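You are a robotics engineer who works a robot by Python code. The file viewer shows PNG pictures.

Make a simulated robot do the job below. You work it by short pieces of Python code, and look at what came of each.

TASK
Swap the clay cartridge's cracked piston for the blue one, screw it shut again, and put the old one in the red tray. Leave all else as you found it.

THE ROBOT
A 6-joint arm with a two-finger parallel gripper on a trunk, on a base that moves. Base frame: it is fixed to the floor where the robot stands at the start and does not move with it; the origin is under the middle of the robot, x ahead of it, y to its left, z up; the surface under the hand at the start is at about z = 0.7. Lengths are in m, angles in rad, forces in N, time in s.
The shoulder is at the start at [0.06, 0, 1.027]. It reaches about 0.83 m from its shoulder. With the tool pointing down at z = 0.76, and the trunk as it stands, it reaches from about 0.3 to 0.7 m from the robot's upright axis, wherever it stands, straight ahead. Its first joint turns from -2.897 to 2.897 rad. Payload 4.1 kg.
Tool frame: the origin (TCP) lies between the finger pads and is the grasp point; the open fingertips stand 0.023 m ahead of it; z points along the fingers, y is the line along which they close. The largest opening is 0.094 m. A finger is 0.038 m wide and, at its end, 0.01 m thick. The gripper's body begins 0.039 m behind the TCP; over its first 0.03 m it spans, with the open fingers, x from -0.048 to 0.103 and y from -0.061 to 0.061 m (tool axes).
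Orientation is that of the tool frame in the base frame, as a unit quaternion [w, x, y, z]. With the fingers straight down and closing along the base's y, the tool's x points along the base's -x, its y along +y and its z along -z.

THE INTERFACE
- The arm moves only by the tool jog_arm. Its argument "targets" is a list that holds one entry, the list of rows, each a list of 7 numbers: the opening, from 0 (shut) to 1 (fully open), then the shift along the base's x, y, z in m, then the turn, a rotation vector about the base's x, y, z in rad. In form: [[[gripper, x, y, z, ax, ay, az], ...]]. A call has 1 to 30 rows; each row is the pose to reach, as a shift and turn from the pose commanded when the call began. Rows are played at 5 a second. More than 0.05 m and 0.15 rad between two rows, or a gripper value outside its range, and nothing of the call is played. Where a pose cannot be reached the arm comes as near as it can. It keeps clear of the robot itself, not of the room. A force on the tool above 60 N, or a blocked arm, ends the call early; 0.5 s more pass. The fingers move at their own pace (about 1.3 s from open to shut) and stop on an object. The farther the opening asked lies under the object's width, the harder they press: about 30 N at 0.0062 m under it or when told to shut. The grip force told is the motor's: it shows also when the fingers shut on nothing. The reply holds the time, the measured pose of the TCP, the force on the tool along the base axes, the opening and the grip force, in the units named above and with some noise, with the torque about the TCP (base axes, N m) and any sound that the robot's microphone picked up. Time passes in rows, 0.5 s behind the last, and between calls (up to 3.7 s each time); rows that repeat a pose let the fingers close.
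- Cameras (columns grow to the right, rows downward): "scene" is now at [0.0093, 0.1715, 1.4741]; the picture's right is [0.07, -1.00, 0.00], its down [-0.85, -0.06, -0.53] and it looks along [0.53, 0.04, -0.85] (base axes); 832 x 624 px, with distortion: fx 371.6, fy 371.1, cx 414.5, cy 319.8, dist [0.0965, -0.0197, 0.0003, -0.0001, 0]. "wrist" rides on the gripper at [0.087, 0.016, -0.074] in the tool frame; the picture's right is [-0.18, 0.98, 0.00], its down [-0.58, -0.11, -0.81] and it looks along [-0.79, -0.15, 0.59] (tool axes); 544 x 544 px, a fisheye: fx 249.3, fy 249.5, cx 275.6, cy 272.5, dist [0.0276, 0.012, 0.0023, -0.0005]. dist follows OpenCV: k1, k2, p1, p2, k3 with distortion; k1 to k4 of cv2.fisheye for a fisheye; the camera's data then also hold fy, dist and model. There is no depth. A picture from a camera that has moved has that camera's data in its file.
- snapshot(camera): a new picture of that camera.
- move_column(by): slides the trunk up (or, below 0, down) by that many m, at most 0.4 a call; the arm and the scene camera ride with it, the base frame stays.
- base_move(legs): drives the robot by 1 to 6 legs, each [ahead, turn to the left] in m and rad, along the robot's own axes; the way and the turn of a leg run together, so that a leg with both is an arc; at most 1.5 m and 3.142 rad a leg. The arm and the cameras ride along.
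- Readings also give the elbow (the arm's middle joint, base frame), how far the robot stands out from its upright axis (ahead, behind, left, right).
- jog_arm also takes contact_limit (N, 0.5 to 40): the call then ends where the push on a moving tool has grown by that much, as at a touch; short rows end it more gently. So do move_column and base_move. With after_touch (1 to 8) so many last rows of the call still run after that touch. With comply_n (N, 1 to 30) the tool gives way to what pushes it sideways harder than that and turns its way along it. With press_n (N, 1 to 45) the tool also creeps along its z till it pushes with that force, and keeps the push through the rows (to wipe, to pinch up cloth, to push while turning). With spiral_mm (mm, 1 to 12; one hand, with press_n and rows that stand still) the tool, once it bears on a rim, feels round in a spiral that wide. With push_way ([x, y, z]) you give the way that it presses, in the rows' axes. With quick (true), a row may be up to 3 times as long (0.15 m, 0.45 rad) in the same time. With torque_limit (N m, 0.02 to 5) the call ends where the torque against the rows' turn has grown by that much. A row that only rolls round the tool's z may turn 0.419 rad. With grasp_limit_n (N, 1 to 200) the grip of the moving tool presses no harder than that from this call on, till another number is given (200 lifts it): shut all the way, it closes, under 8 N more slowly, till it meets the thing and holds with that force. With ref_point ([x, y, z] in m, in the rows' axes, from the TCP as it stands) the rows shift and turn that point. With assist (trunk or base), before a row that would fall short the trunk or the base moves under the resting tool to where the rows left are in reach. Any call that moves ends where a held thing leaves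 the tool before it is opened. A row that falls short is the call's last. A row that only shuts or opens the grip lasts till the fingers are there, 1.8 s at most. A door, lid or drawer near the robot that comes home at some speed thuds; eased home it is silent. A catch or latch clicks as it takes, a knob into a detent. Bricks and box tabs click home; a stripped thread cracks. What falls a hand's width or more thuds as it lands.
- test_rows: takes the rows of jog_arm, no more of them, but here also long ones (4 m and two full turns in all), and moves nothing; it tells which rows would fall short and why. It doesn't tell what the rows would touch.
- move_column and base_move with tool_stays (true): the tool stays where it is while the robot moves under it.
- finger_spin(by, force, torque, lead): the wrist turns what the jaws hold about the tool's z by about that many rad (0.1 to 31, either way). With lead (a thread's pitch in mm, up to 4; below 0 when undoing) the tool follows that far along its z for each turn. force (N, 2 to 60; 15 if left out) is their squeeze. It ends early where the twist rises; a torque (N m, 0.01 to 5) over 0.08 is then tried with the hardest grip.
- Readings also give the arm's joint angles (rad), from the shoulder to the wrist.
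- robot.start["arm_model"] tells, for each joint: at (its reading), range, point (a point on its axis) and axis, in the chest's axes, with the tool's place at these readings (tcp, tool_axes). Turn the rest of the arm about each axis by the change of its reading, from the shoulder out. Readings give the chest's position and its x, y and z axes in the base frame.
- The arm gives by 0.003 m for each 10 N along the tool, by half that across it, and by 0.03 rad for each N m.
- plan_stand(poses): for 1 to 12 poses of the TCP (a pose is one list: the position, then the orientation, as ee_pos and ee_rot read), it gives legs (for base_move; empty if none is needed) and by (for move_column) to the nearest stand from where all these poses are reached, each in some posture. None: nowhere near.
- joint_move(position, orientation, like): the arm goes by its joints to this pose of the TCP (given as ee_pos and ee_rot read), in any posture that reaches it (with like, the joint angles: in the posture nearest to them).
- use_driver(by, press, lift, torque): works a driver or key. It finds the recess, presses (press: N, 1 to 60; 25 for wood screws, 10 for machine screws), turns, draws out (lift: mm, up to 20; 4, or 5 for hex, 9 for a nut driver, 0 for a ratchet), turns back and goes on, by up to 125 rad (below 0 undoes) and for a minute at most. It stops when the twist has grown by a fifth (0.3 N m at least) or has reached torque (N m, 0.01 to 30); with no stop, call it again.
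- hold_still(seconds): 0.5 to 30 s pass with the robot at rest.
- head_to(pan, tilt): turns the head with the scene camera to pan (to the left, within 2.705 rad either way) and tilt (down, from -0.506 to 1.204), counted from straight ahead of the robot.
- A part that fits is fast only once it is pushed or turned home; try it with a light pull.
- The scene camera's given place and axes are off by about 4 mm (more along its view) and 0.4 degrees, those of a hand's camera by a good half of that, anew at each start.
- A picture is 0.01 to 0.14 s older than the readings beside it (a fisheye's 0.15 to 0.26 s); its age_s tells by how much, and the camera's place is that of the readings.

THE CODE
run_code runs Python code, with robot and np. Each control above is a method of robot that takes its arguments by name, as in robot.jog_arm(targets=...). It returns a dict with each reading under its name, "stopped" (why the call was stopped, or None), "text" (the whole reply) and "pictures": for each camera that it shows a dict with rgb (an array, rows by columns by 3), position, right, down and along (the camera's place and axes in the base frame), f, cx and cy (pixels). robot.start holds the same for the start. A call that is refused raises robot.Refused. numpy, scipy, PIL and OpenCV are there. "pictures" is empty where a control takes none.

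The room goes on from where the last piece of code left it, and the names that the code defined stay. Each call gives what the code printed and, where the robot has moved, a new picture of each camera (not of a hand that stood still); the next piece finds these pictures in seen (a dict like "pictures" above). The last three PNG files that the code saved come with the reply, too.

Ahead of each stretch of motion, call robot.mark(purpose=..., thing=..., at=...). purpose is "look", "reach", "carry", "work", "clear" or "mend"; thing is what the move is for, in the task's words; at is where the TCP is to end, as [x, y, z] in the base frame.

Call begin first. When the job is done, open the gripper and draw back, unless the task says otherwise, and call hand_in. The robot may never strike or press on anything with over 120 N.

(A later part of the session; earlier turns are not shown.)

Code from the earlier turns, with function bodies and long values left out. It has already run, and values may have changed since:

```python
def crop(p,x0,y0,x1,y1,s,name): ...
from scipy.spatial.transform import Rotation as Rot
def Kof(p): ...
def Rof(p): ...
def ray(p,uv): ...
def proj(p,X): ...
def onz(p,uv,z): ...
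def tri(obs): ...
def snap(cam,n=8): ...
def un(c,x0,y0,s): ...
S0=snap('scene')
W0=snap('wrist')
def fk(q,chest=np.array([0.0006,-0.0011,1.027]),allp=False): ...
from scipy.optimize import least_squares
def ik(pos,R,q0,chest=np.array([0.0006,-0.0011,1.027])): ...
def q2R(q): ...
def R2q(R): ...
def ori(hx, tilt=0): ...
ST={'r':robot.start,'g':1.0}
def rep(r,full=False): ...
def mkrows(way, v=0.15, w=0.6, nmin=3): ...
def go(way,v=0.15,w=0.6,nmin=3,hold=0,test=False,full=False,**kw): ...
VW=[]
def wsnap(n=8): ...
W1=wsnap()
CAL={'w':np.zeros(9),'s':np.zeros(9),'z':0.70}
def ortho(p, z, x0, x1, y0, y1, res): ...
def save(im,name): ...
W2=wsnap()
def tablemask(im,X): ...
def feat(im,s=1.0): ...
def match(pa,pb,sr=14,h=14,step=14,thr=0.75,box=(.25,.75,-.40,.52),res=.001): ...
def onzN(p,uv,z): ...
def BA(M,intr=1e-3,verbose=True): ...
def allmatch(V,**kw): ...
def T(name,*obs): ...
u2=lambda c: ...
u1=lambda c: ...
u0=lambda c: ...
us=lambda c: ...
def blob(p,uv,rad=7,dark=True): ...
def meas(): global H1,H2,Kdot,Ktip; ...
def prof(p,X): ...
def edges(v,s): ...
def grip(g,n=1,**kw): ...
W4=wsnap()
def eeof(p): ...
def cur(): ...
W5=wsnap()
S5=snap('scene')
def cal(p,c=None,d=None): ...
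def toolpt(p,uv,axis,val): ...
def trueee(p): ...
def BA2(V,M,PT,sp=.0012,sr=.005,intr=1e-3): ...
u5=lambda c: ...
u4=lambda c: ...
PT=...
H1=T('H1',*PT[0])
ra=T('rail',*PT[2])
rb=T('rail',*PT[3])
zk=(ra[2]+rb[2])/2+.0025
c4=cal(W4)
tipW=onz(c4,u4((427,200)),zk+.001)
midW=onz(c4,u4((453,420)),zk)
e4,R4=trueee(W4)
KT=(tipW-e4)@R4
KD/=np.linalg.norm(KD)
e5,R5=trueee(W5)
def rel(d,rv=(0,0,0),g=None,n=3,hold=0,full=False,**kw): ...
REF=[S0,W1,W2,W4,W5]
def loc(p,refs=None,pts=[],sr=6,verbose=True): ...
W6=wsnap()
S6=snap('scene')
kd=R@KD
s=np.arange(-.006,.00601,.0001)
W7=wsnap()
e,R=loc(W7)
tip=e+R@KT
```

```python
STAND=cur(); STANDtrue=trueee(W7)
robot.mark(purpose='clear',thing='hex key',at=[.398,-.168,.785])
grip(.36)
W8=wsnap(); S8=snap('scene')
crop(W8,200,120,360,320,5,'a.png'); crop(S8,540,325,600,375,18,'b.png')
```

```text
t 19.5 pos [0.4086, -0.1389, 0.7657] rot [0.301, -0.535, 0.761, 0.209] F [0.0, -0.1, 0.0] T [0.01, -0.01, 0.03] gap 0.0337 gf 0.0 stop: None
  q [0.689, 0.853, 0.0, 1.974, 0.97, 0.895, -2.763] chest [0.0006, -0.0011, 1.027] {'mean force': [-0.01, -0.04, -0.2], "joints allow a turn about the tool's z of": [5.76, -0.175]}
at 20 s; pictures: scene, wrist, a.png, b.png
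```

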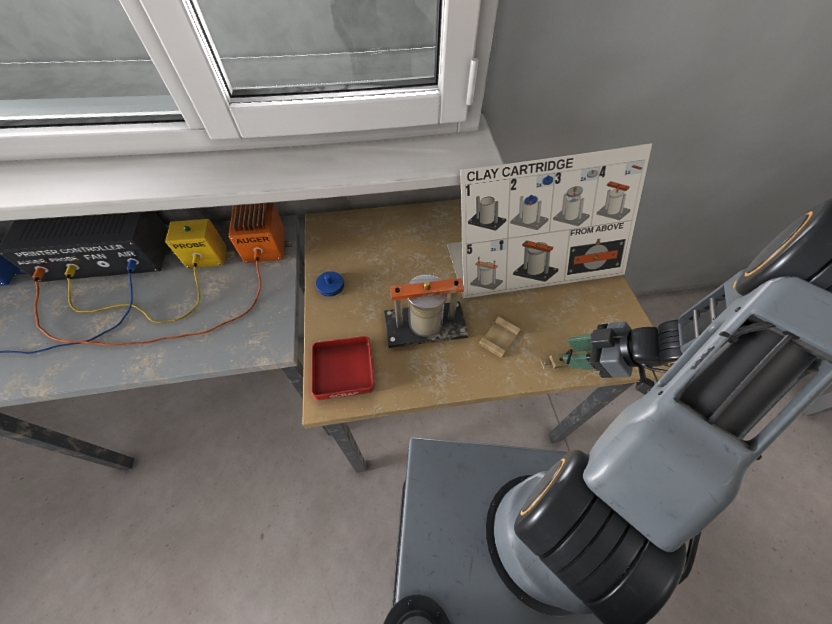

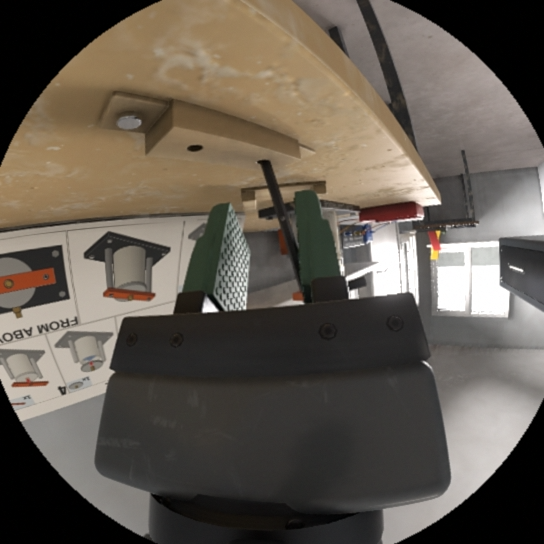

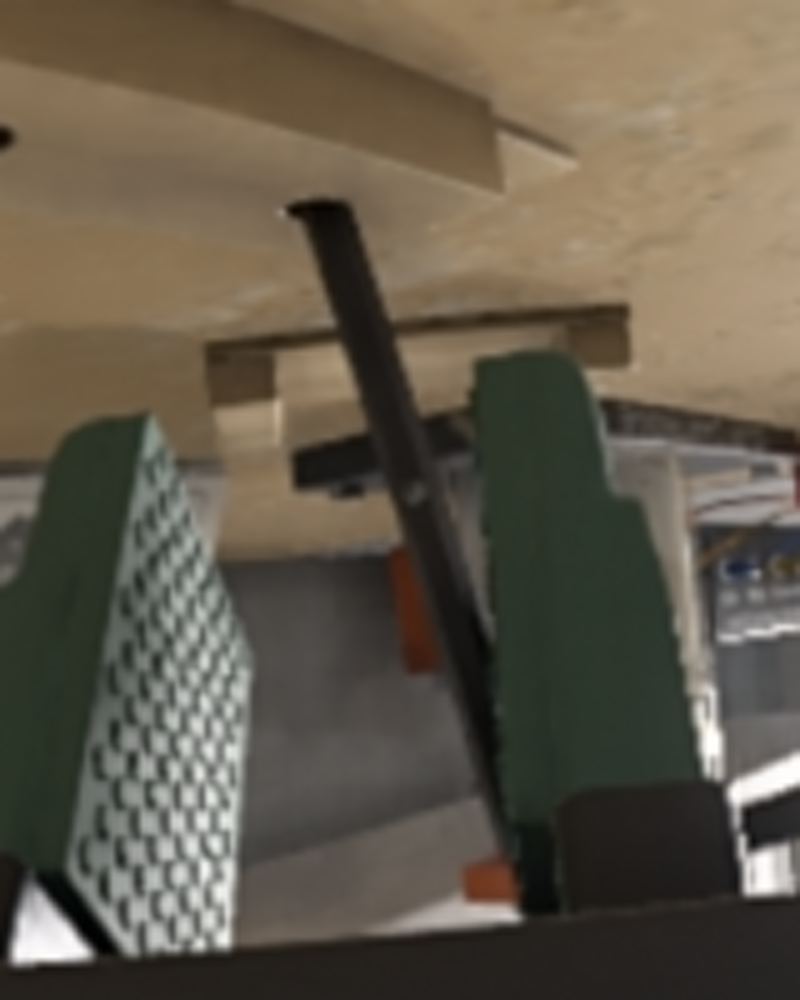

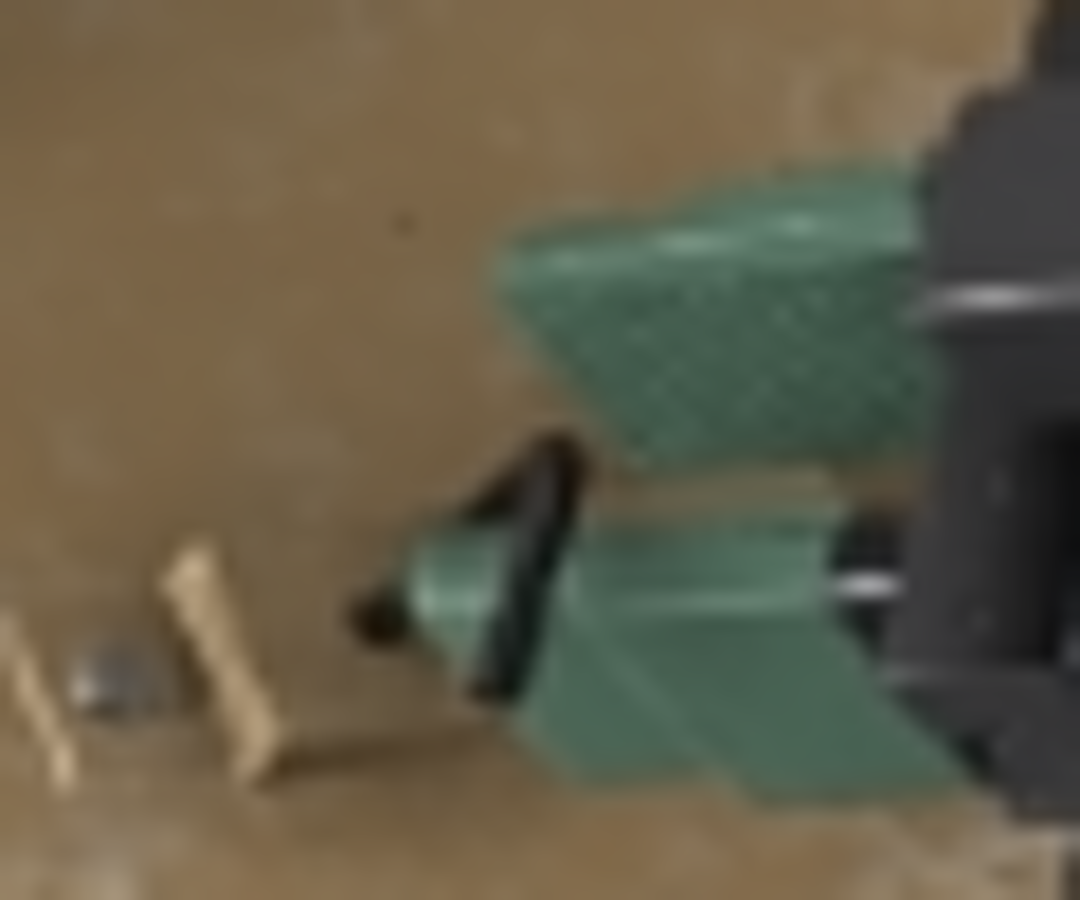

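```python
e,R=loc(W8)
def fitline(views,A,B,it=3,verbose=True):
    # A,B: two points on the key's axis (x,y free); views: (picture, fractions along A->B)
    A=np.array(A,float);B=np.array(B,float); s=np.arange(-.0055,.00551,.0001)
    for k in range(it):
        kd=(B-A)/np.linalg.norm(B-A); rows=[];rhs=[]
        for p,fs in views:
            for f in fs:
                c=A+(B-A)*f; n=np.cross(kd,c-cal(p)['position']); n/=np.linalg.norm(n)
                v=np.mean([prof(p,c+kd*t+s[:,None]*n) for t in np.linspace(-.002,.002,5)],0); a,b=edges(v,s)
                if verbose and k==it-1: print(p['model'],f,'w %.2f c %.2f'%((b-a)*1e3,(a+b)*500))
                rows.append(np.r_[n[:2]*(1-f),n[:2]*f]); rhs.append((a+b)/2)
        x=np.linalg.lstsq(np.vstack([rows,.05*np.eye(4)]),np.r_[rhs,np.zeros(4)],rcond=None)[0]; A[:2]+=x[:2]; B[:2]+=x[2:]
    return A,B
u8=lambda c:un(c,200,120,5)
c8=cal(W8); n=np.cross(ray(c8,u8((334,230))),ray(c8,u8((452,600)))); n/=np.linalg.norm(n)
cs=cal(S8); d=ray(cs,un((565,445),540,325,18)); top=cs['position']+d*((c8['position']-cs['position'])@n)/(d@n)
print('corner',top,(top-e)@R, 'at z .79',onz(cs,un((565,445),540,325,18),.790))
for uv in [(334,230),(370,350),(415,490),(452,600)]:
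    d=ray(c8,u8(uv)); hd=np.array([np.cos(np.radians(70)),np.sin(np.radians(70)),0]); X=c8['position']+d*((H1-c8['position'])@hd)/(d@hd); print(X,(X-e)@R)
crop(seen['wrist'],200,120,360,320,5,'a.png')
print(np.abs(seen['wrist']['rgb'][150:300,250:300].astype(float)-W8['rgb'][150:300,250:300]).max())
```

```text
loc 360 [ 0.0016  0.0013 -0.0002  0.0011  0.0017 -0.0001] med px 0.08
corner [ 0.4038 -0.1156  0.7847] [-0.0288  0.0146  0.002 ] at z .79 [ 0.4009 -0.1133  0.79  ]
[ 0.4159 -0.1191  0.7157] [0.0177 0.0022 0.053 ]
[ 0.4138 -0.1183  0.73  ] [0.0079 0.0044 0.0425]
[ 0.411  -0.1173  0.746 ] [-0.003   0.0073  0.0308]
[ 0.4087 -0.1164  0.7583] [-0.0114  0.0098  0.0218]
10.875
at 20 s; pictures: a.png
```

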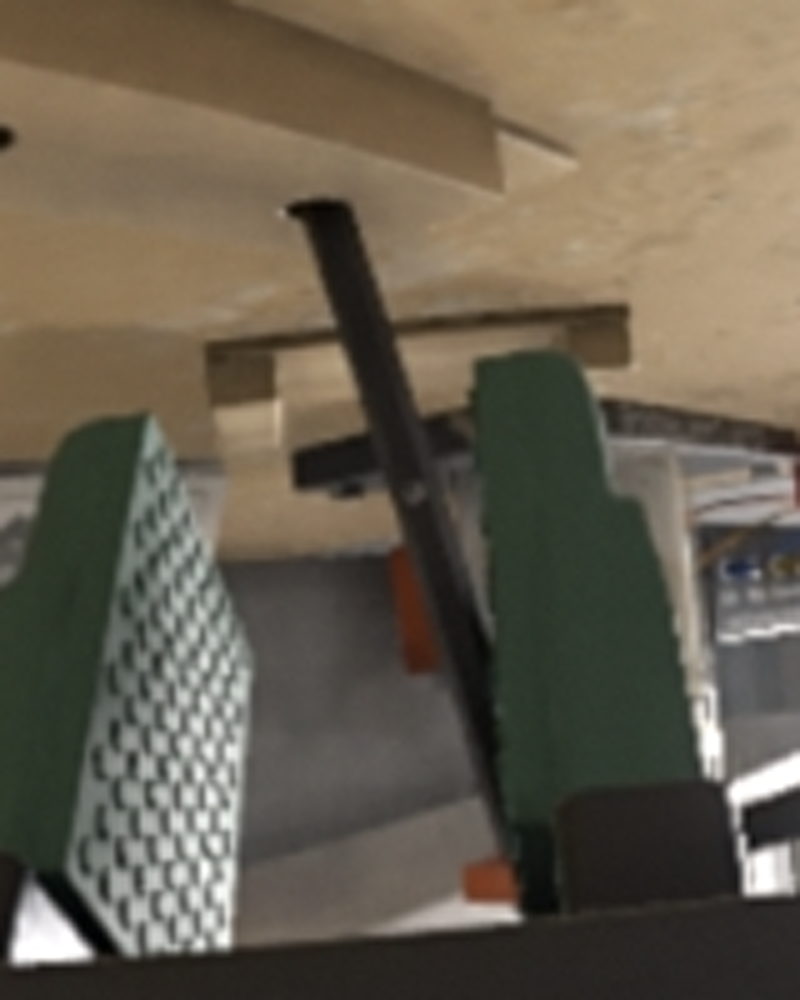

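```python
def cur():
    r=ST['r']
    if ST.get('truefor') is r: return ST['true']
    p=robot.snapshot(camera='wrist')['pictures']['wrist']; e,R=eeof(p)
    return (e+2*np.array(r['ee_pos']))/3,Rot.from_matrix(np.array([R,q2R(r['ee_rot'])])).mean().as_matrix()
def wsnap(n=8):
    p=snap('wrist',n); p['ee']=eeof(p); p['gap']=ST['r']['finger_gap']; p['rd']=ST['r']; VW.append(p); return p
def look(refs=None,**kw):
    p=wsnap(); e,R=loc(p,refs,**kw); ST['true']=(e,R); ST['truefor']=ST['r']
    print('true',e,'minus read',e-ST['r']['ee_pos'],'minus fk',e-fk(ST['r']['joint angles'],np.array(ST['r']['chest position']))[0],'rot',Rot.from_matrix(R@q2R(ST['r']['ee_rot']).T).as_rotvec())
    return p
robot.mark(purpose='reach',thing='hex key',at=[.4052,-.1152,.7787])
GR=ori(-200,-10.2)
way=[((.399,-.165,.785),ori(-110,-42),.36),((.396,-.165,.83),ori(-140,-25),.38),((.3955,-.125,.842),ori(-185,-12),.4),((.3977,-.1124,.823),GR,.4)]
go(way,test=True)
r=go(way,v=.1,w=.6)
W9=look(); S9=snap('scene')
crop(W9,180,80,380,320,5,'a.png'); crop(S9,530,305,610,385,12,'b.png')
```

```text
18 every row is in reach
t 23.6 pos [0.3967, -0.1106, 0.8236] rot [0.089, 0.174, 0.981, -0.016] F [-0.5, 0.0, -0.2] T [-0.03, 0.01, -0.02] gap 0.0366 gf 0.1 stop: None
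  q [0.314, 0.428, 0.0, 2.327, -0.04, 0.208, 0.075] chest [0.0005, -0.0011, 1.027] {"joints allow a turn about the tool's z of": [2.967, -3.142]}
loc 253 [ 0.0002 -0.0012 -0.0008 -0.0028 -0.0028  0.0052] med px 0.08
true [ 0.3976 -0.1131  0.824 ] minus read [ 0.0009 -0.0025  0.0004] minus fk [ 0.0004 -0.001   0.0004] rot [-0.0026 -0.0021  0.0033]
at 24 s; pictures: scene, wrist, a.png, b.png
```

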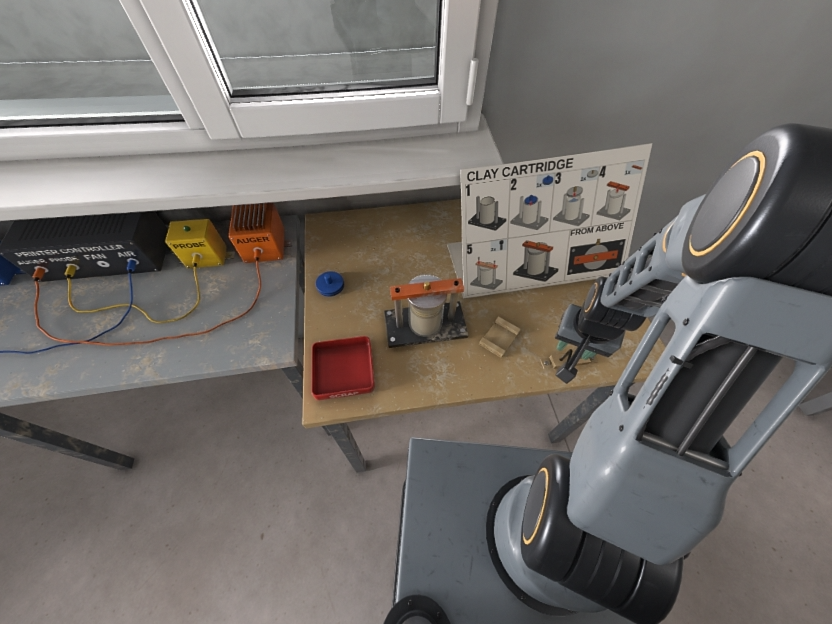

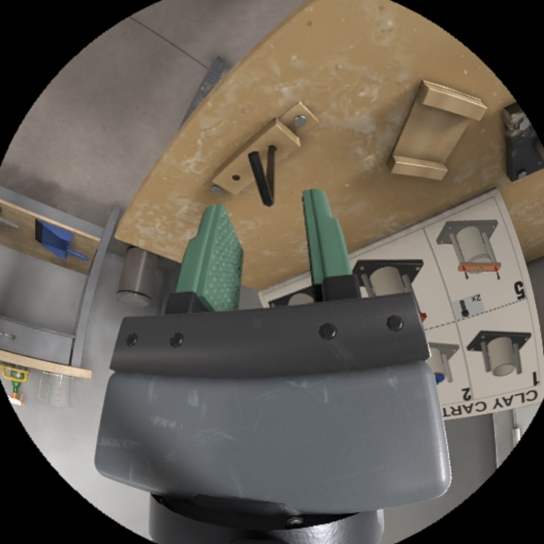

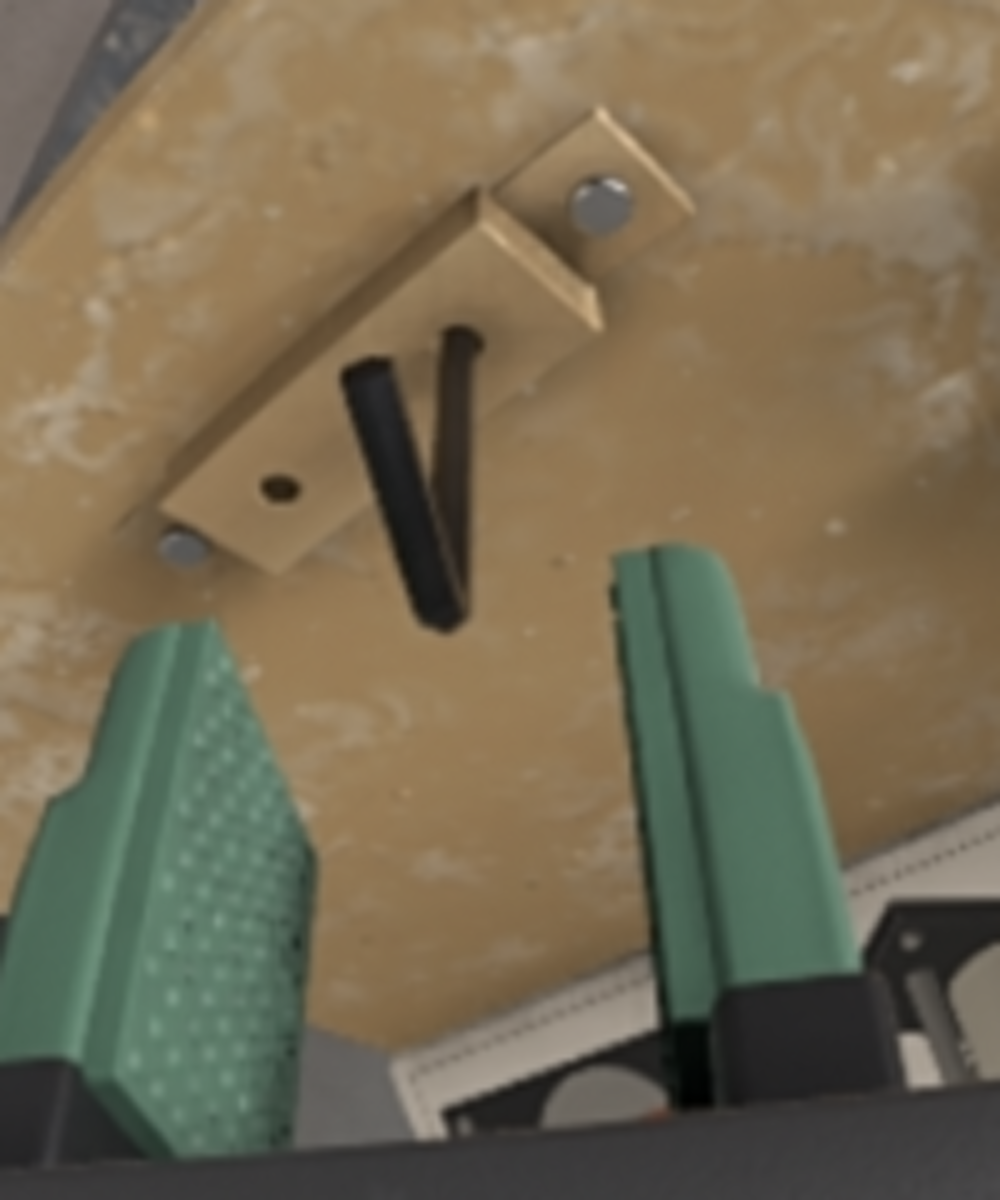

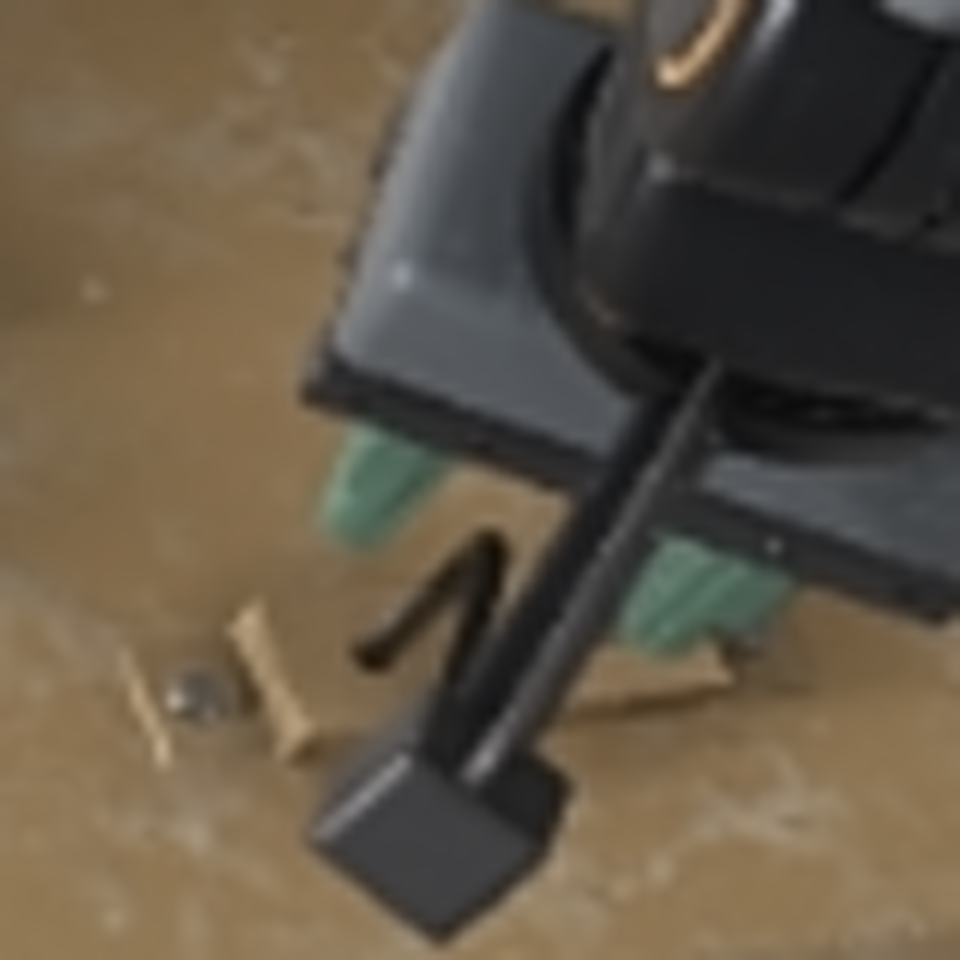

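```python
A,B=fitline([(W8,[.2,.26,.32,.46]),(W9,[.28,.36,.44]),(S9,[.4,.55])],[.4185,-.120,.700],[.4032,-.1144,.7905])
e,R=cur(); print(A,B,(A-e)@R,(B-e)@R)
u9=lambda c:un(c,180,80,5)
print('short end',toolpt(W9,u9((366,370)),2,((B-e)@R)[2]),toolpt(W9,u9((432,590)),2,((B-e)@R)[2]))
print('pad end',toolpt(W9,u9((85,1070)),0,.019))
```

```text
fisheye 0.2 w 5.50 c -0.05
fisheye 0.26 w 5.50 c 0.05
fisheye 0.32 w 5.50 c 0.05
fisheye 0.46 w 2.20 c -0.10
fisheye 0.28 w 5.30 c 0.05
fisheye 0.36 w 5.20 c 0.10
fisheye 0.44 w 5.00 c 0.20
radial 0.4 w 4.40 c -0.50
radial 0.55 w 4.20 c 0.00
[ 0.4183 -0.1203  0.7   ] [ 0.404  -0.1158  0.7905] [0.0011 0.0005 0.1259] [-0.0007 -0.0003  0.0342]
short end [0.0354 0.0002 0.0342] [0.0094 0.0008 0.0342]
pad end [ 0.019  -0.0206 -0.0271]
at 24 s; pictures: none, as the robot has not moved
```

```python
def frame(z,xhint):
    z=np.array(z,float)/np.linalg.norm(z); x=np.array(xhint,float)-z*(z@np.array(xhint)); x/=np.linalg.norm(x); return np.array([x,np.cross(z,x),z]).T
kd=(A-B)/np.linalg.norm(A-B); GR=frame(kd,R[:,0]); GP=A-kd*.076; print(GP)
robot.mark(purpose='reach',thing='hex key',at=list(GP))
r=go([(GP,GR,.25)],v=.06)
W10=look()
grip(0)
W11=look(); S11=snap('scene'); e,R=cur(); KEYPARK=(e,R)
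print((A-e)@R,(B-e)@R,(H1-e)@R)
crop(W11,200,100,360,320,5,'a.png')
```

```text
[ 0.4064 -0.1166  0.775 ]
t 25.5 pos [0.4075, -0.1153, 0.7756] rot [0.082, 0.175, 0.981, -0.01] F [-0.9, -1.1, -0.8] T [0.0, 0.01, -0.02] gap 0.0246 gf 0.0 stop: None
  q [0.323, 0.606, 0.0, 2.253, 0.054, 0.119, -0.023] chest [0.0006, -0.0011, 1.027] {"joints allow a turn about the tool's z of": [2.967, -2.967]}
loc 178 [ 0.0009 -0.0011 -0.0002 -0.0014 -0.0044  0.0003] med px 0.08
true [ 0.407 -0.116  0.775] minus read [-0.0005 -0.0007 -0.0006] minus fk [-0.0002 -0.     -0.    ] rot [ 0.0022 -0.003   0.0003]
t 26.2 pos [0.4073, -0.1158, 0.7754] rot [0.078, 0.175, 0.981, -0.01] F [-0.3, -0.7, -1.0] T [-0.09, 0.06, 0.02] gap 0.0046 gf 30.6 stop: None
  q [0.323, 0.607, 0.0, 2.25, 0.019, 0.126, 0.01] chest [0.0006, -0.0011, 1.027] {'mean force': [-0.07, -0.7, 0.02], "joints allow a turn about the tool's z of": [2.967, -2.967]}
loc 269 [ 0.0002  0.0003 -0.0012  0.0018 -0.0037  0.0016] med px 0.07
true [ 0.4068 -0.1166  0.7748] minus read [-0.0005 -0.0008 -0.0006] minus fk [-0.0002  0.     -0.0001] rot [-0.0003 -0.0054  0.001 ]
[ 0.0002 -0.0002  0.0758] [ 0.0004 -0.     -0.0159] [-0.0008  0.0003  0.063 ]
at 26 s; pictures: scene, wrist, a.png
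```

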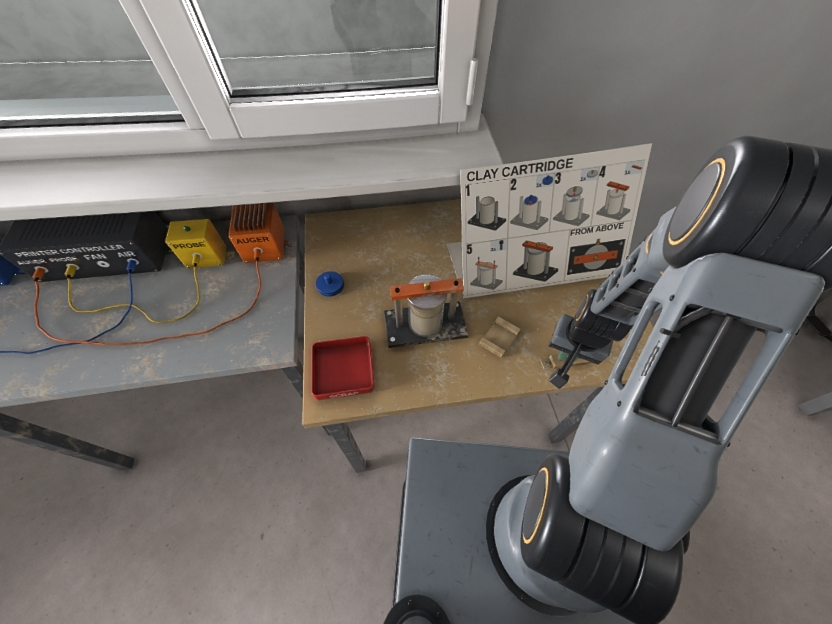

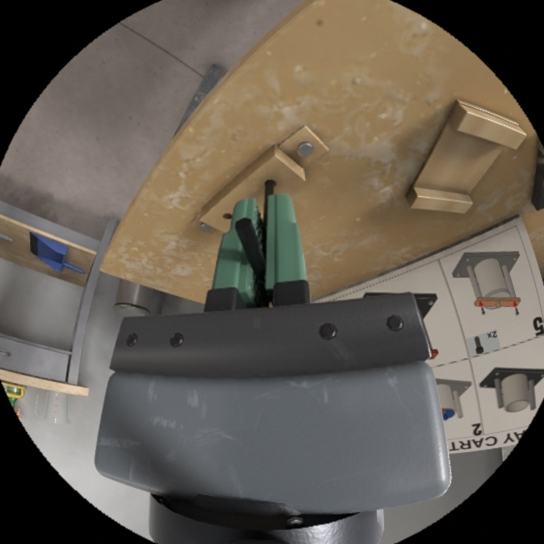

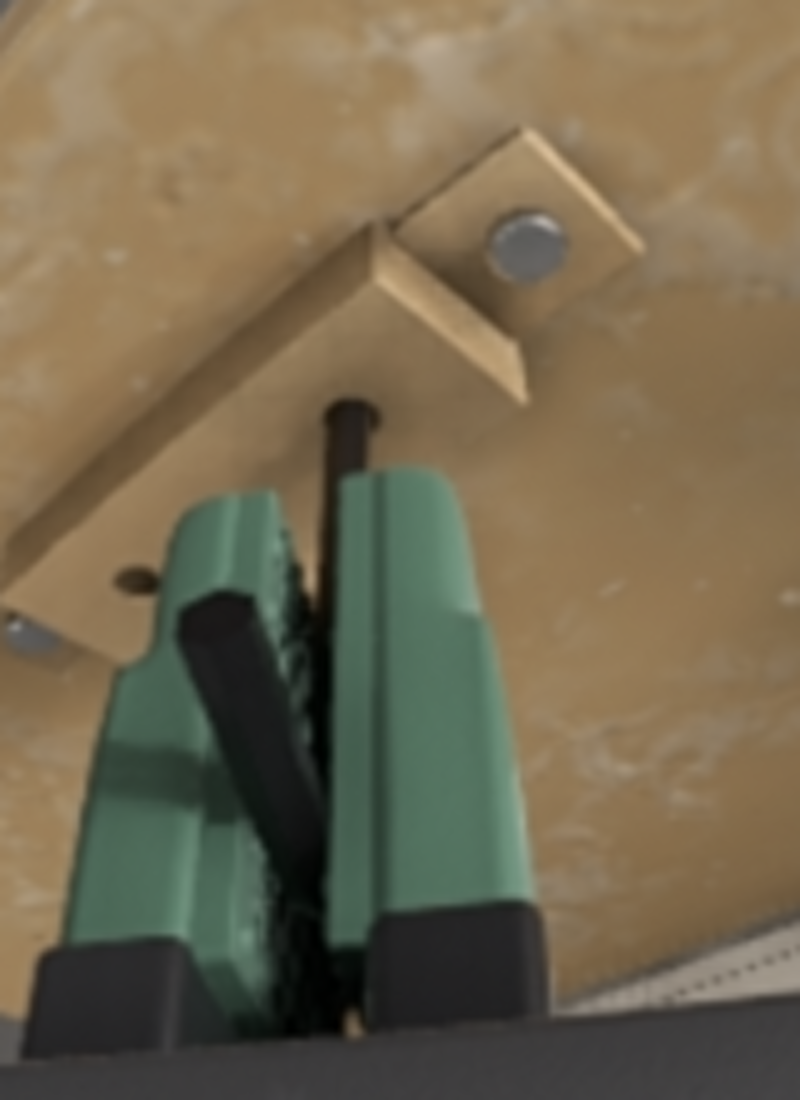

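```python
def cur():
    r=ST['r']
    if ST.get('truefor') is r: return ST['true']
    p=robot.snapshot(camera='wrist')['pictures']['wrist']; e,R=eeof(p); ef,Rf=fk(r['joint angles'],np.array(r['chest position']))
    return (e+np.array(r['ee_pos'])+3*ef)/5,Rot.from_matrix(np.array([R,q2R(r['ee_rot']),Rf,Rf,Rf])).mean().as_matrix()
REF=[S0,W1,W2,W4,W9]
SR=T('screwR',(S0,un((1093,196),300,255,7)),(W0,un((1134,553),220,70,4)))
SL=onz(cal(S0),un((682,245),300,255,7),SR[2]); print(SL)
e,R=cur()
robot.mark(purpose='carry',thing='hex key',at=list(SR+[0,0,.082]))
DR=ori(-180,0)
way=[(e-R[:,2]*.022,R,0),(e-R[:,2]*.045,R,0),((.43,-.04,.93),ori(-188,-2),0),((SR[0]-.012,SR[1]-.04,SR[2]+.108),DR,0),(SR+[0,0,.10],DR,0)]
go(way,test=True)
r=go(way,v=.12)
W12=look(); S12=snap('scene')
crop(W12,200,100,420,280,5,'a.png')
```

```text
screwR [0.5027 0.1253 0.8534] [[-0.0, 0.1], [-0.0, 0.2]]
[0.475  0.2446 0.8534]
15 every row is in reach
t 30.2 pos [0.5026, 0.1279, 0.9521] rot [0.002, 0.001, 1.0, -0.002] F [-0.3, -0.4, 0.1] T [-0.02, 0.0, -0.03] gap 0.0046 gf 29.6 stop: None
  q [-0.281, 0.436, 0.0, 1.751, -0.003, 0.953, 0.286] chest [0.0007, -0.001, 1.027] {"joints allow a turn about the tool's z of": [2.618, -3.142]}
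loc 862 [ 0.0006 -0.0037 -0.0011 -0.0012 -0.0004 -0.0005] med px 0.06
true [0.5024 0.1238 0.952 ] minus read [-0.0002 -0.0041 -0.0001] minus fk [-0.0012 -0.0026 -0.0007] rot [ 0.001   0.0016 -0.0012]
at 30 s; pictures: scene, wrist, a.png
```

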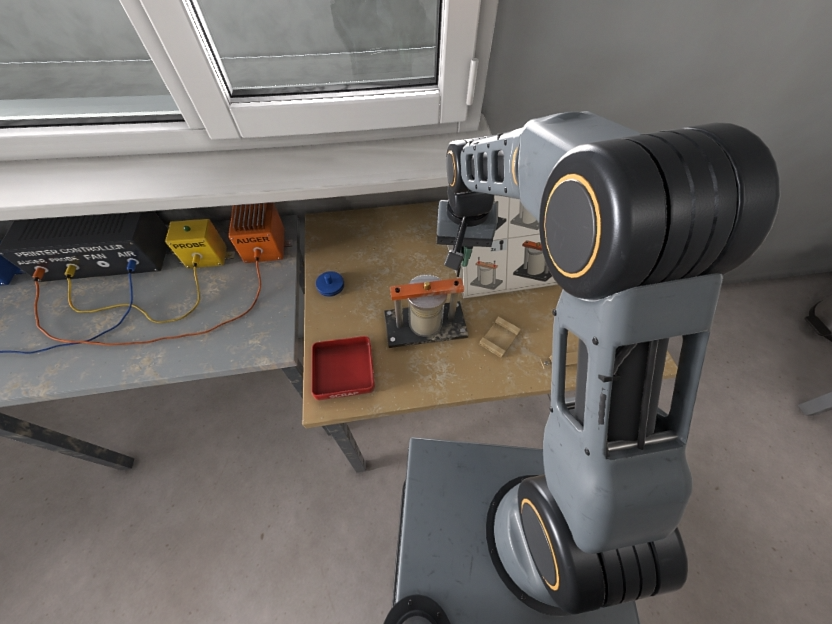

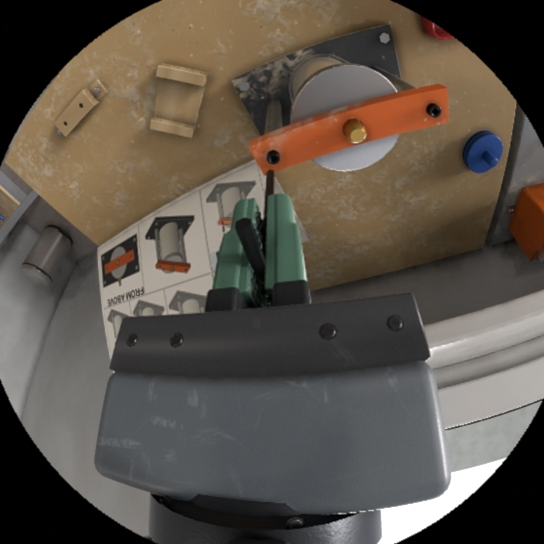

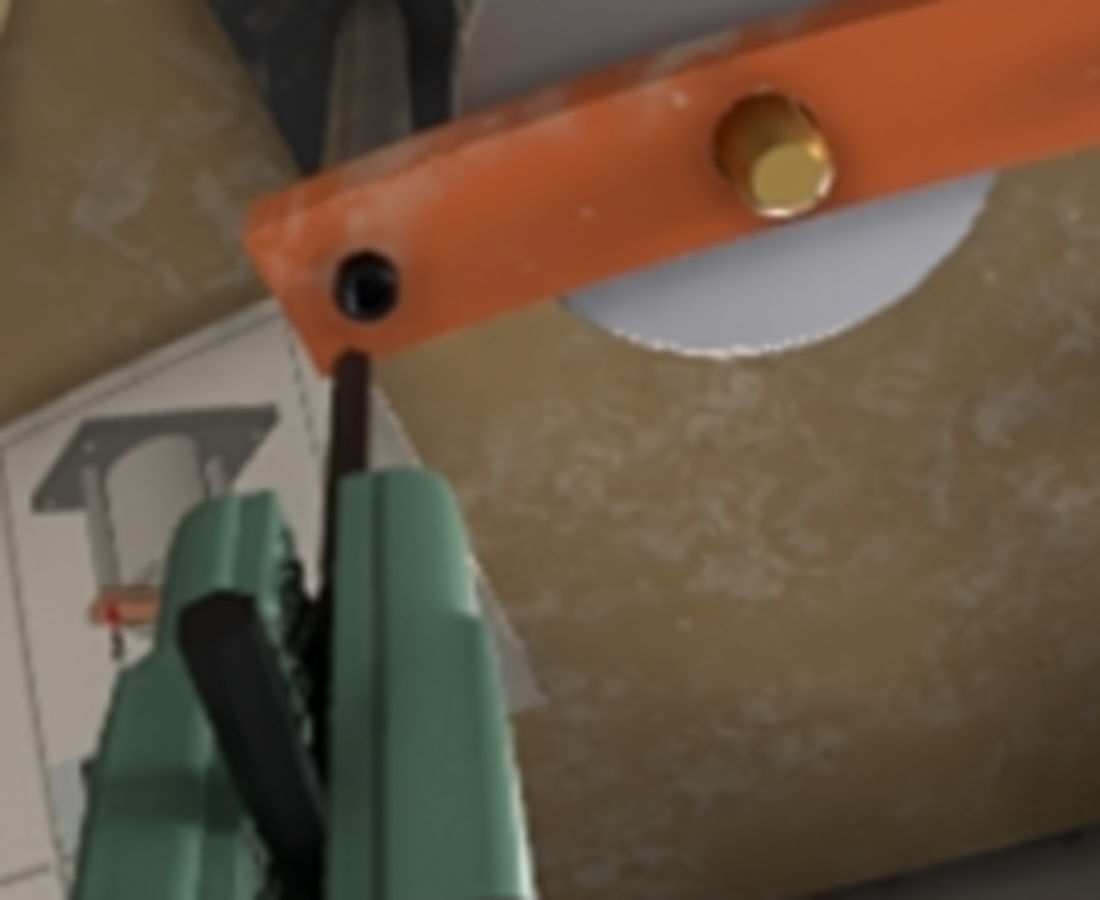

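```python
V=[W0,W1,W2,W4,W5,W7,W9,W11,W12]
M=allmatch([S0]+V,sr=4,thr=.85,step=20); BA2(V,M,PT)
H1=T('H1',*PT[0]); H2=T('H2',*PT[1])
REF=[S0,W1,W2,W9,W12]
g=lambda p:255*(p['rgb']/255)**.55
crop(g(W12),243,128,303,182,16,'a.png'); crop(g(W12),400,78,510,182,9,'b.png'); crop(g(W0),480,180,544,222,16,'c.png')
```

```text
{'w': array([ 0.0037, -0.0011,  0.0021, -0.0003,  0.0018,  0.0002,  0.    , -0.    ,  0.    ]), 's': array([ 0.0009, -0.0034,  0.0173,  0.0057, -0.0044, -0.0082, -0.    , -0.    , -0.    ]), 'z': np.float64(0.6997811897151281)} cost 813.9882357328975
0 [ 0.      0.0013 -0.0015 -0.0012 -0.0011 -0.0003]
1 [-0.0005 -0.0005  0.0014 -0.0014  0.0014 -0.0018]
2 [-0.0011 -0.0004 -0.0001 -0.0008  0.      0.0013]
3 [-0.0002  0.0002  0.0018 -0.0008 -0.003  -0.0001]
4 [-0.0007  0.0004  0.001   0.003  -0.     -0.0009]
5 [ 0.0012  0.0009 -0.0002  0.0008  0.0026 -0.0004]
6 [ 0.0003  0.     -0.0002 -0.0028 -0.0007  0.0046]
7 [ 0.0001  0.0015 -0.0005  0.0022 -0.0016  0.0015]
8 [ 0.0002 -0.0034 -0.001  -0.0017  0.0004 -0.0011]
[(136, 0.5), (56, 0.5), (63, 0.48), (86, 0.37), (71, 0.49), (42, 0.4), (49, 0.37), (41, 0.45), (24, 0.41), (65, 0.2), (41, 0.54), (41, 0.44), (35, 0.33), (38, 0.44), (25, 0.47), (35, 0.66), (35, 0.61), (30, 0.47), (30, 0.84), (14, 1.05), (66, 1.87), (40, 0.5), (42, 0.36), (27, 0.75), (21, 0.31), (15, 0.27), (16, 0.67), (11, 0.65), (48, 0.37), (48, 0.36), (20, 0.63), (26, 0.22), (24, 0.32), (20, 0.66), (14, 0.81), (31, 0.96), (173, 0.78), (133, 0.39), (63, 0.54), (92, 0.4), (54, 0.37), (41, 0.54), (34, 0.6), (43, 0.5), (50, 0.44), (6, 0.53), (6, 0.53), (4, 0.76), (4, 0.8)]
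H1 [ 0.4176 -0.119   0.7126] [[-0.1, -0.1], [-0.1, 0.2], [0.0, -0.1], [-0.0, 0.2], [0.1, -0.4], [-0.2, 0.2]]
H2 [ 0.4274 -0.1615  0.7125] [[-0.0, -0.1], [-0.1, 0.0], [0.0, -0.2], [-0.1, 0.1], [0.2, -0.4], [-0.1, 0.0]]
at 30 s; pictures: a.png, b.png, c.png
```

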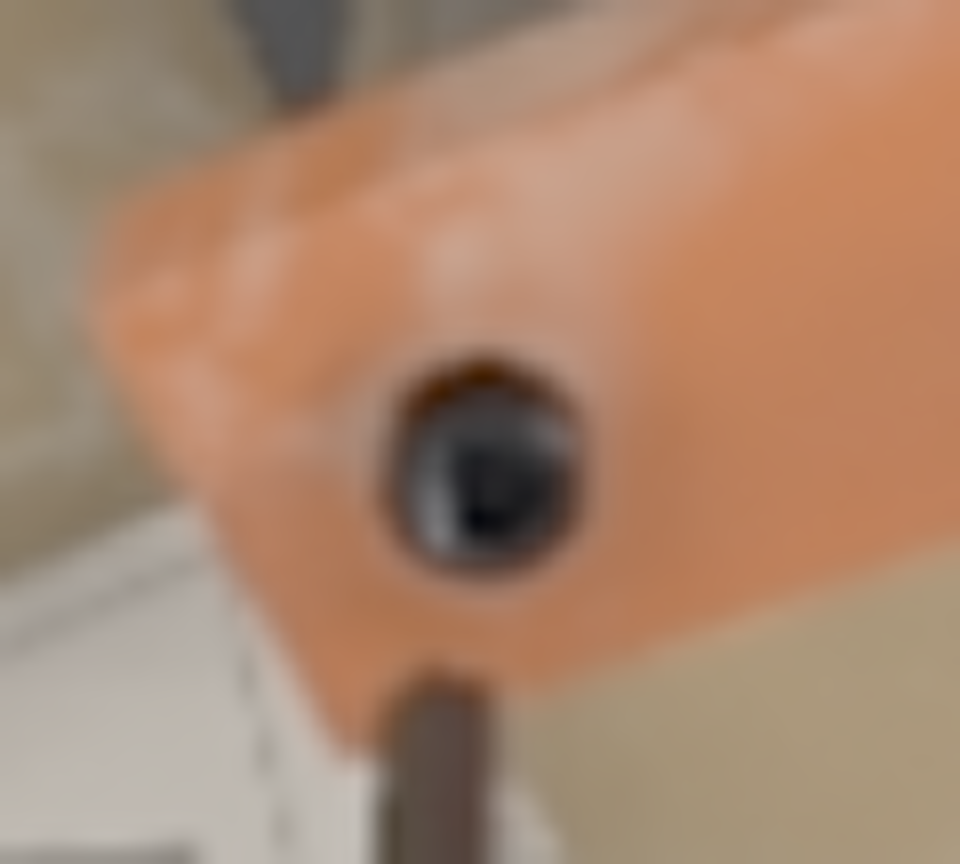

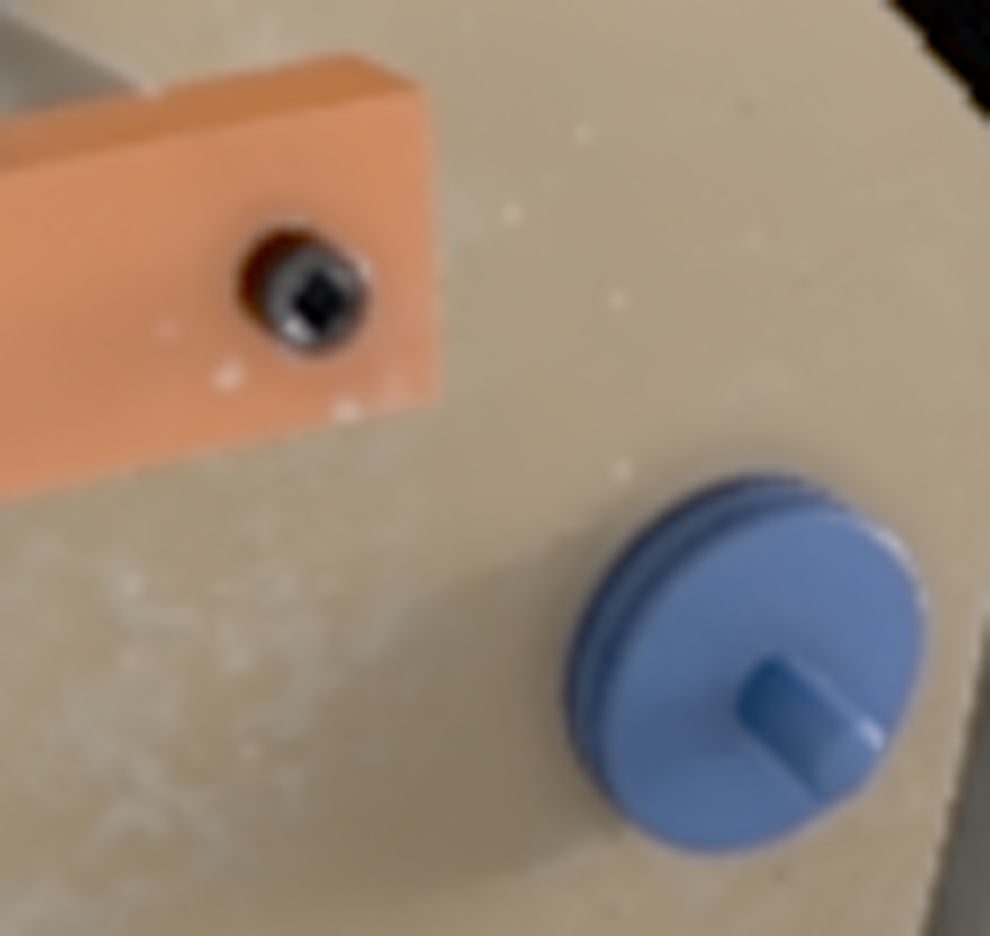

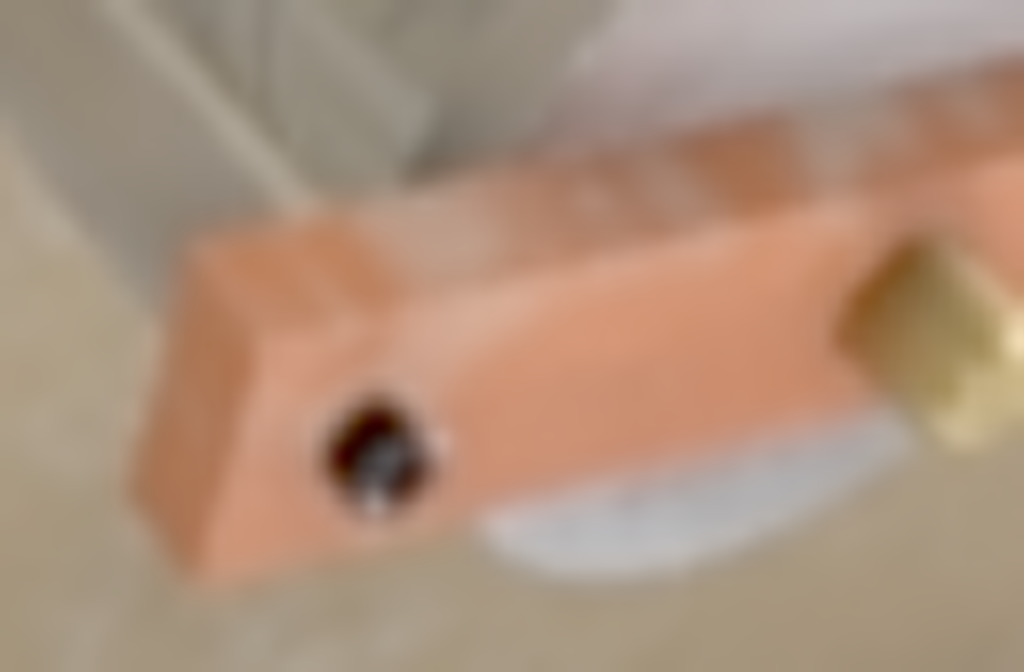

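```python
ua=lambda c:un(c,243,128,16); ub=lambda c:un(c,400,78,9); uc=lambda c:un(c,480,180,16); ud=lambda c:un(c,300,255,7); ue=lambda c:un(c,200,100,5)
SRm=T('screwR mid',(W12,ua((485,468))),(W0,uc((378,456))),(S0,ud((1093,196))))
SLm=T('screwL mid',(W12,ub((303,290))),(S0,ud((682,245))))
b1=T('bar BR top',(W12,ua((340,768))),(W0,uc((196,588))),(S0,ud((1130,163))))
b2=T('bar FR top',(W12,ua((88,300))),(W0,uc((258,345))))
b3=T('bar FR bot',(W12,ua((105,205))),(W0,uc((188,240))),(S0,ud((1146,256))))
b4=T('bar BL top',(W12,ub((440,402))),(S0,ud((633,219))))
b5=T('bar FL top',(W12,ub((424,88))),(S0,ud((642,295))))
b6=T('bar FL bot',(W12,ub((352,52))),(S0,ud((645,318))))
NIP=T('nip top',(W12,ue((788,178))),(S0,ud((888,205))),(W0,uc((1003,392))))
BK=T('blue knob top',(W12,ub((848,762))),(S0,ud((193,148))))
BD=T('blue disc top',(W12,ub((763,678))),(S0,ud((207,188))))
zb=b1[2]
for uv in [ua((340,768)),ua((88,300)),ub((440,402)),ub((424,88))]: print(onz(cal(W12),uv,zb))
print(onz(cal(W12),ua((485,468)),zb+.003),onz(cal(W12),ub((303,290)),zb+.003))
e,R=trueee(W12); ST['true']=(e,R)
e11,R11=trueee(W11); Lk=(e11[2]-CAL['z']-.0004)/-R11[2,2]; print(Lk)
print('tip',toolpt(W12,ua((441,712)),2,Lk),toolpt(W12,ua((441,712)),0,0))
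print(e,e+R@[0,0,Lk],Rot.from_matrix(R@DR.T).as_rotvec())
print('fingertips',toolpt(W2,u2((221,407)),0,.019),toolpt(W2,u2((725,322)),0,.019),toolpt(W2,u2((364,740)),0,-.019))
```

```text
screwR mid [0.5031 0.1252 0.8527] [[-0.0, -0.2], [-0.0, 0.2], [-0.0, 0.0]]
screwL mid [0.475  0.2442 0.8534] [[-0.2, -0.2], [-0.0, -0.1]]
bar BR top [0.519  0.1146 0.8504] [[-0.4, -0.5], [-0.1, -0.0], [-0.1, -0.2]]
bar FR top [0.493  0.1087 0.8495] [[-0.1, 0.6], [0.1, -0.3]]
bar FR bot [0.4925 0.1084 0.8386] [[-0.5, 0.0], [-0.0, 0.4], [-0.2, 0.2]]
bar BL top [0.4847 0.2598 0.8519] [[-0.3, -0.5], [-0.1, -0.2]]
bar FL top [0.4586 0.2543 0.8503] [[-0.3, -0.4], [-0.1, -0.1]]
bar FL bot [0.4586 0.2541 0.839 ] [[-0.5, -0.5], [-0.1, -0.2]]
nip top [0.488  0.185  0.8632] [[0.2, -1.7], [0.0, -0.5], [-0.3, 0.1]]
blue knob top [0.5861 0.433  0.7416] [[-0.0, -0.0], [-0.0, -0.0]]
blue disc top [0.5861 0.4327 0.717 ] [[0.3, 0.7], [0.1, 0.5]]
[0.5195 0.1148 0.8504]
[0.4922 0.1091 0.8504]
[0.4856 0.2612 0.8504]
[0.4588 0.2546 0.8504]
[0.5029 0.1253 0.8534] [0.4752 0.2444 0.8534]
0.07631775080317707
tip [-0.0004 -0.0001  0.0763] [0.     0.     0.0756]
[0.5019 0.1241 0.9521] [0.5021 0.1239 0.8757] [-0.0035 -0.0015 -0.0038]
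fingertips [ 0.019  -0.0162  0.0224] [0.019  0.0174 0.0229] [-0.019  -0.017   0.0257]
at 30 s; pictures: none, as the robot has not moved
```

```python
SR=np.array([.5030,.1253,.856]); SL=np.array([.4751,.2443,.856]); LK=.076
robot.mark(purpose='work',thing='right screw of the cartridge',at=list(SR+[0,0,LK]))
r=go([(SR+[0,0,LK+.005],DR,0)],v=.04)
W13=look(); e,R=cur(); print('tip-head',e+R@[0,0,LK]-SR)
crop(g(W13),243,138,303,192,12,'a.png')
if np.linalg.norm((e+R@[0,0,LK]-SR)[:2])<.0015:
    r=rep(robot.use_driver(by=-25,press=10,lift=5),True)
    W14=look(); e,R=cur(); print('tip-head',e+R@[0,0,LK]-SR,R[:,2])
    crop(g(W14),233,128,313,202,12,'b.png')
```

```text
t 31.4 pos [0.5032, 0.1283, 0.938] rot [-0.003, -0.003, 1.0, -0.001] F [-0.2, 0.0, -0.1] T [-0.02, 0.01, -0.01] gap 0.0046 gf 30.2 stop: None
  q [-0.281, 0.466, 0.0, 1.754, -0.002, 0.929, 0.276] chest [0.0006, -0.001, 1.027] {"joints allow a turn about the tool's z of": [2.618, -3.142]}
loc 1170 [-0.0006 -0.0014 -0.0006 -0.0008 -0.0002 -0.0009] med px 0.04
true [0.5032 0.1254 0.9373] minus read [ 0.     -0.0029 -0.0007] minus fk [-0.0009 -0.0013 -0.0006] rot [-0.0009  0.0014 -0.0005]
tip-head [-0.0003 -0.0002  0.0053]
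time_s: 92.5
ee_pos: [0.5025, 0.1264, 0.9407]
ee_rot: [0.0, 0.962, -0.272, -0.001]
ft_force: [-0.6, -0.1, 0.1]
torque: [-0.01, 0.01, 0.0]
finger_gap: 0.0046
gripper_force: 30.1
joint angles: [-0.279, 0.456, 0.0, 1.759, 0.007, 0.929, -2.318]
elbow: [0.2223, 0.0457, 1.2925]
trunk travel left (down, up): [-0.457, 0.133]
robot x, y, heading: [0.0016, 0.0007, -0.003]
stands out: [0.595, 0.255, 0.282, 0.268]
chest position: [0.0005, -0.001, 1.027]
chest axes: [[1.0, 0.0, 0.0002], [0.0, 1.0, -0.0001], [-0.0002, 0.0001, 1.0]]
head pan, tilt: [0.072, 1.012]
turned: -14.067
loc 504 [ 0.001  -0.0014 -0.0038 -0.0024  0.0011  0.0014] med px 0.06
true [0.504  0.1242 0.9391] minus read [ 0.0015 -0.0022 -0.0016] minus fk [ 0.0009 -0.0028 -0.0019] rot [0.0021 0.0036 0.0009]
tip-head [ 0.0006 -0.0009  0.0071] [-0.0055  0.0026 -1.    ]
at 93 s; pictures: scene, wrist, a.png, b.png
```

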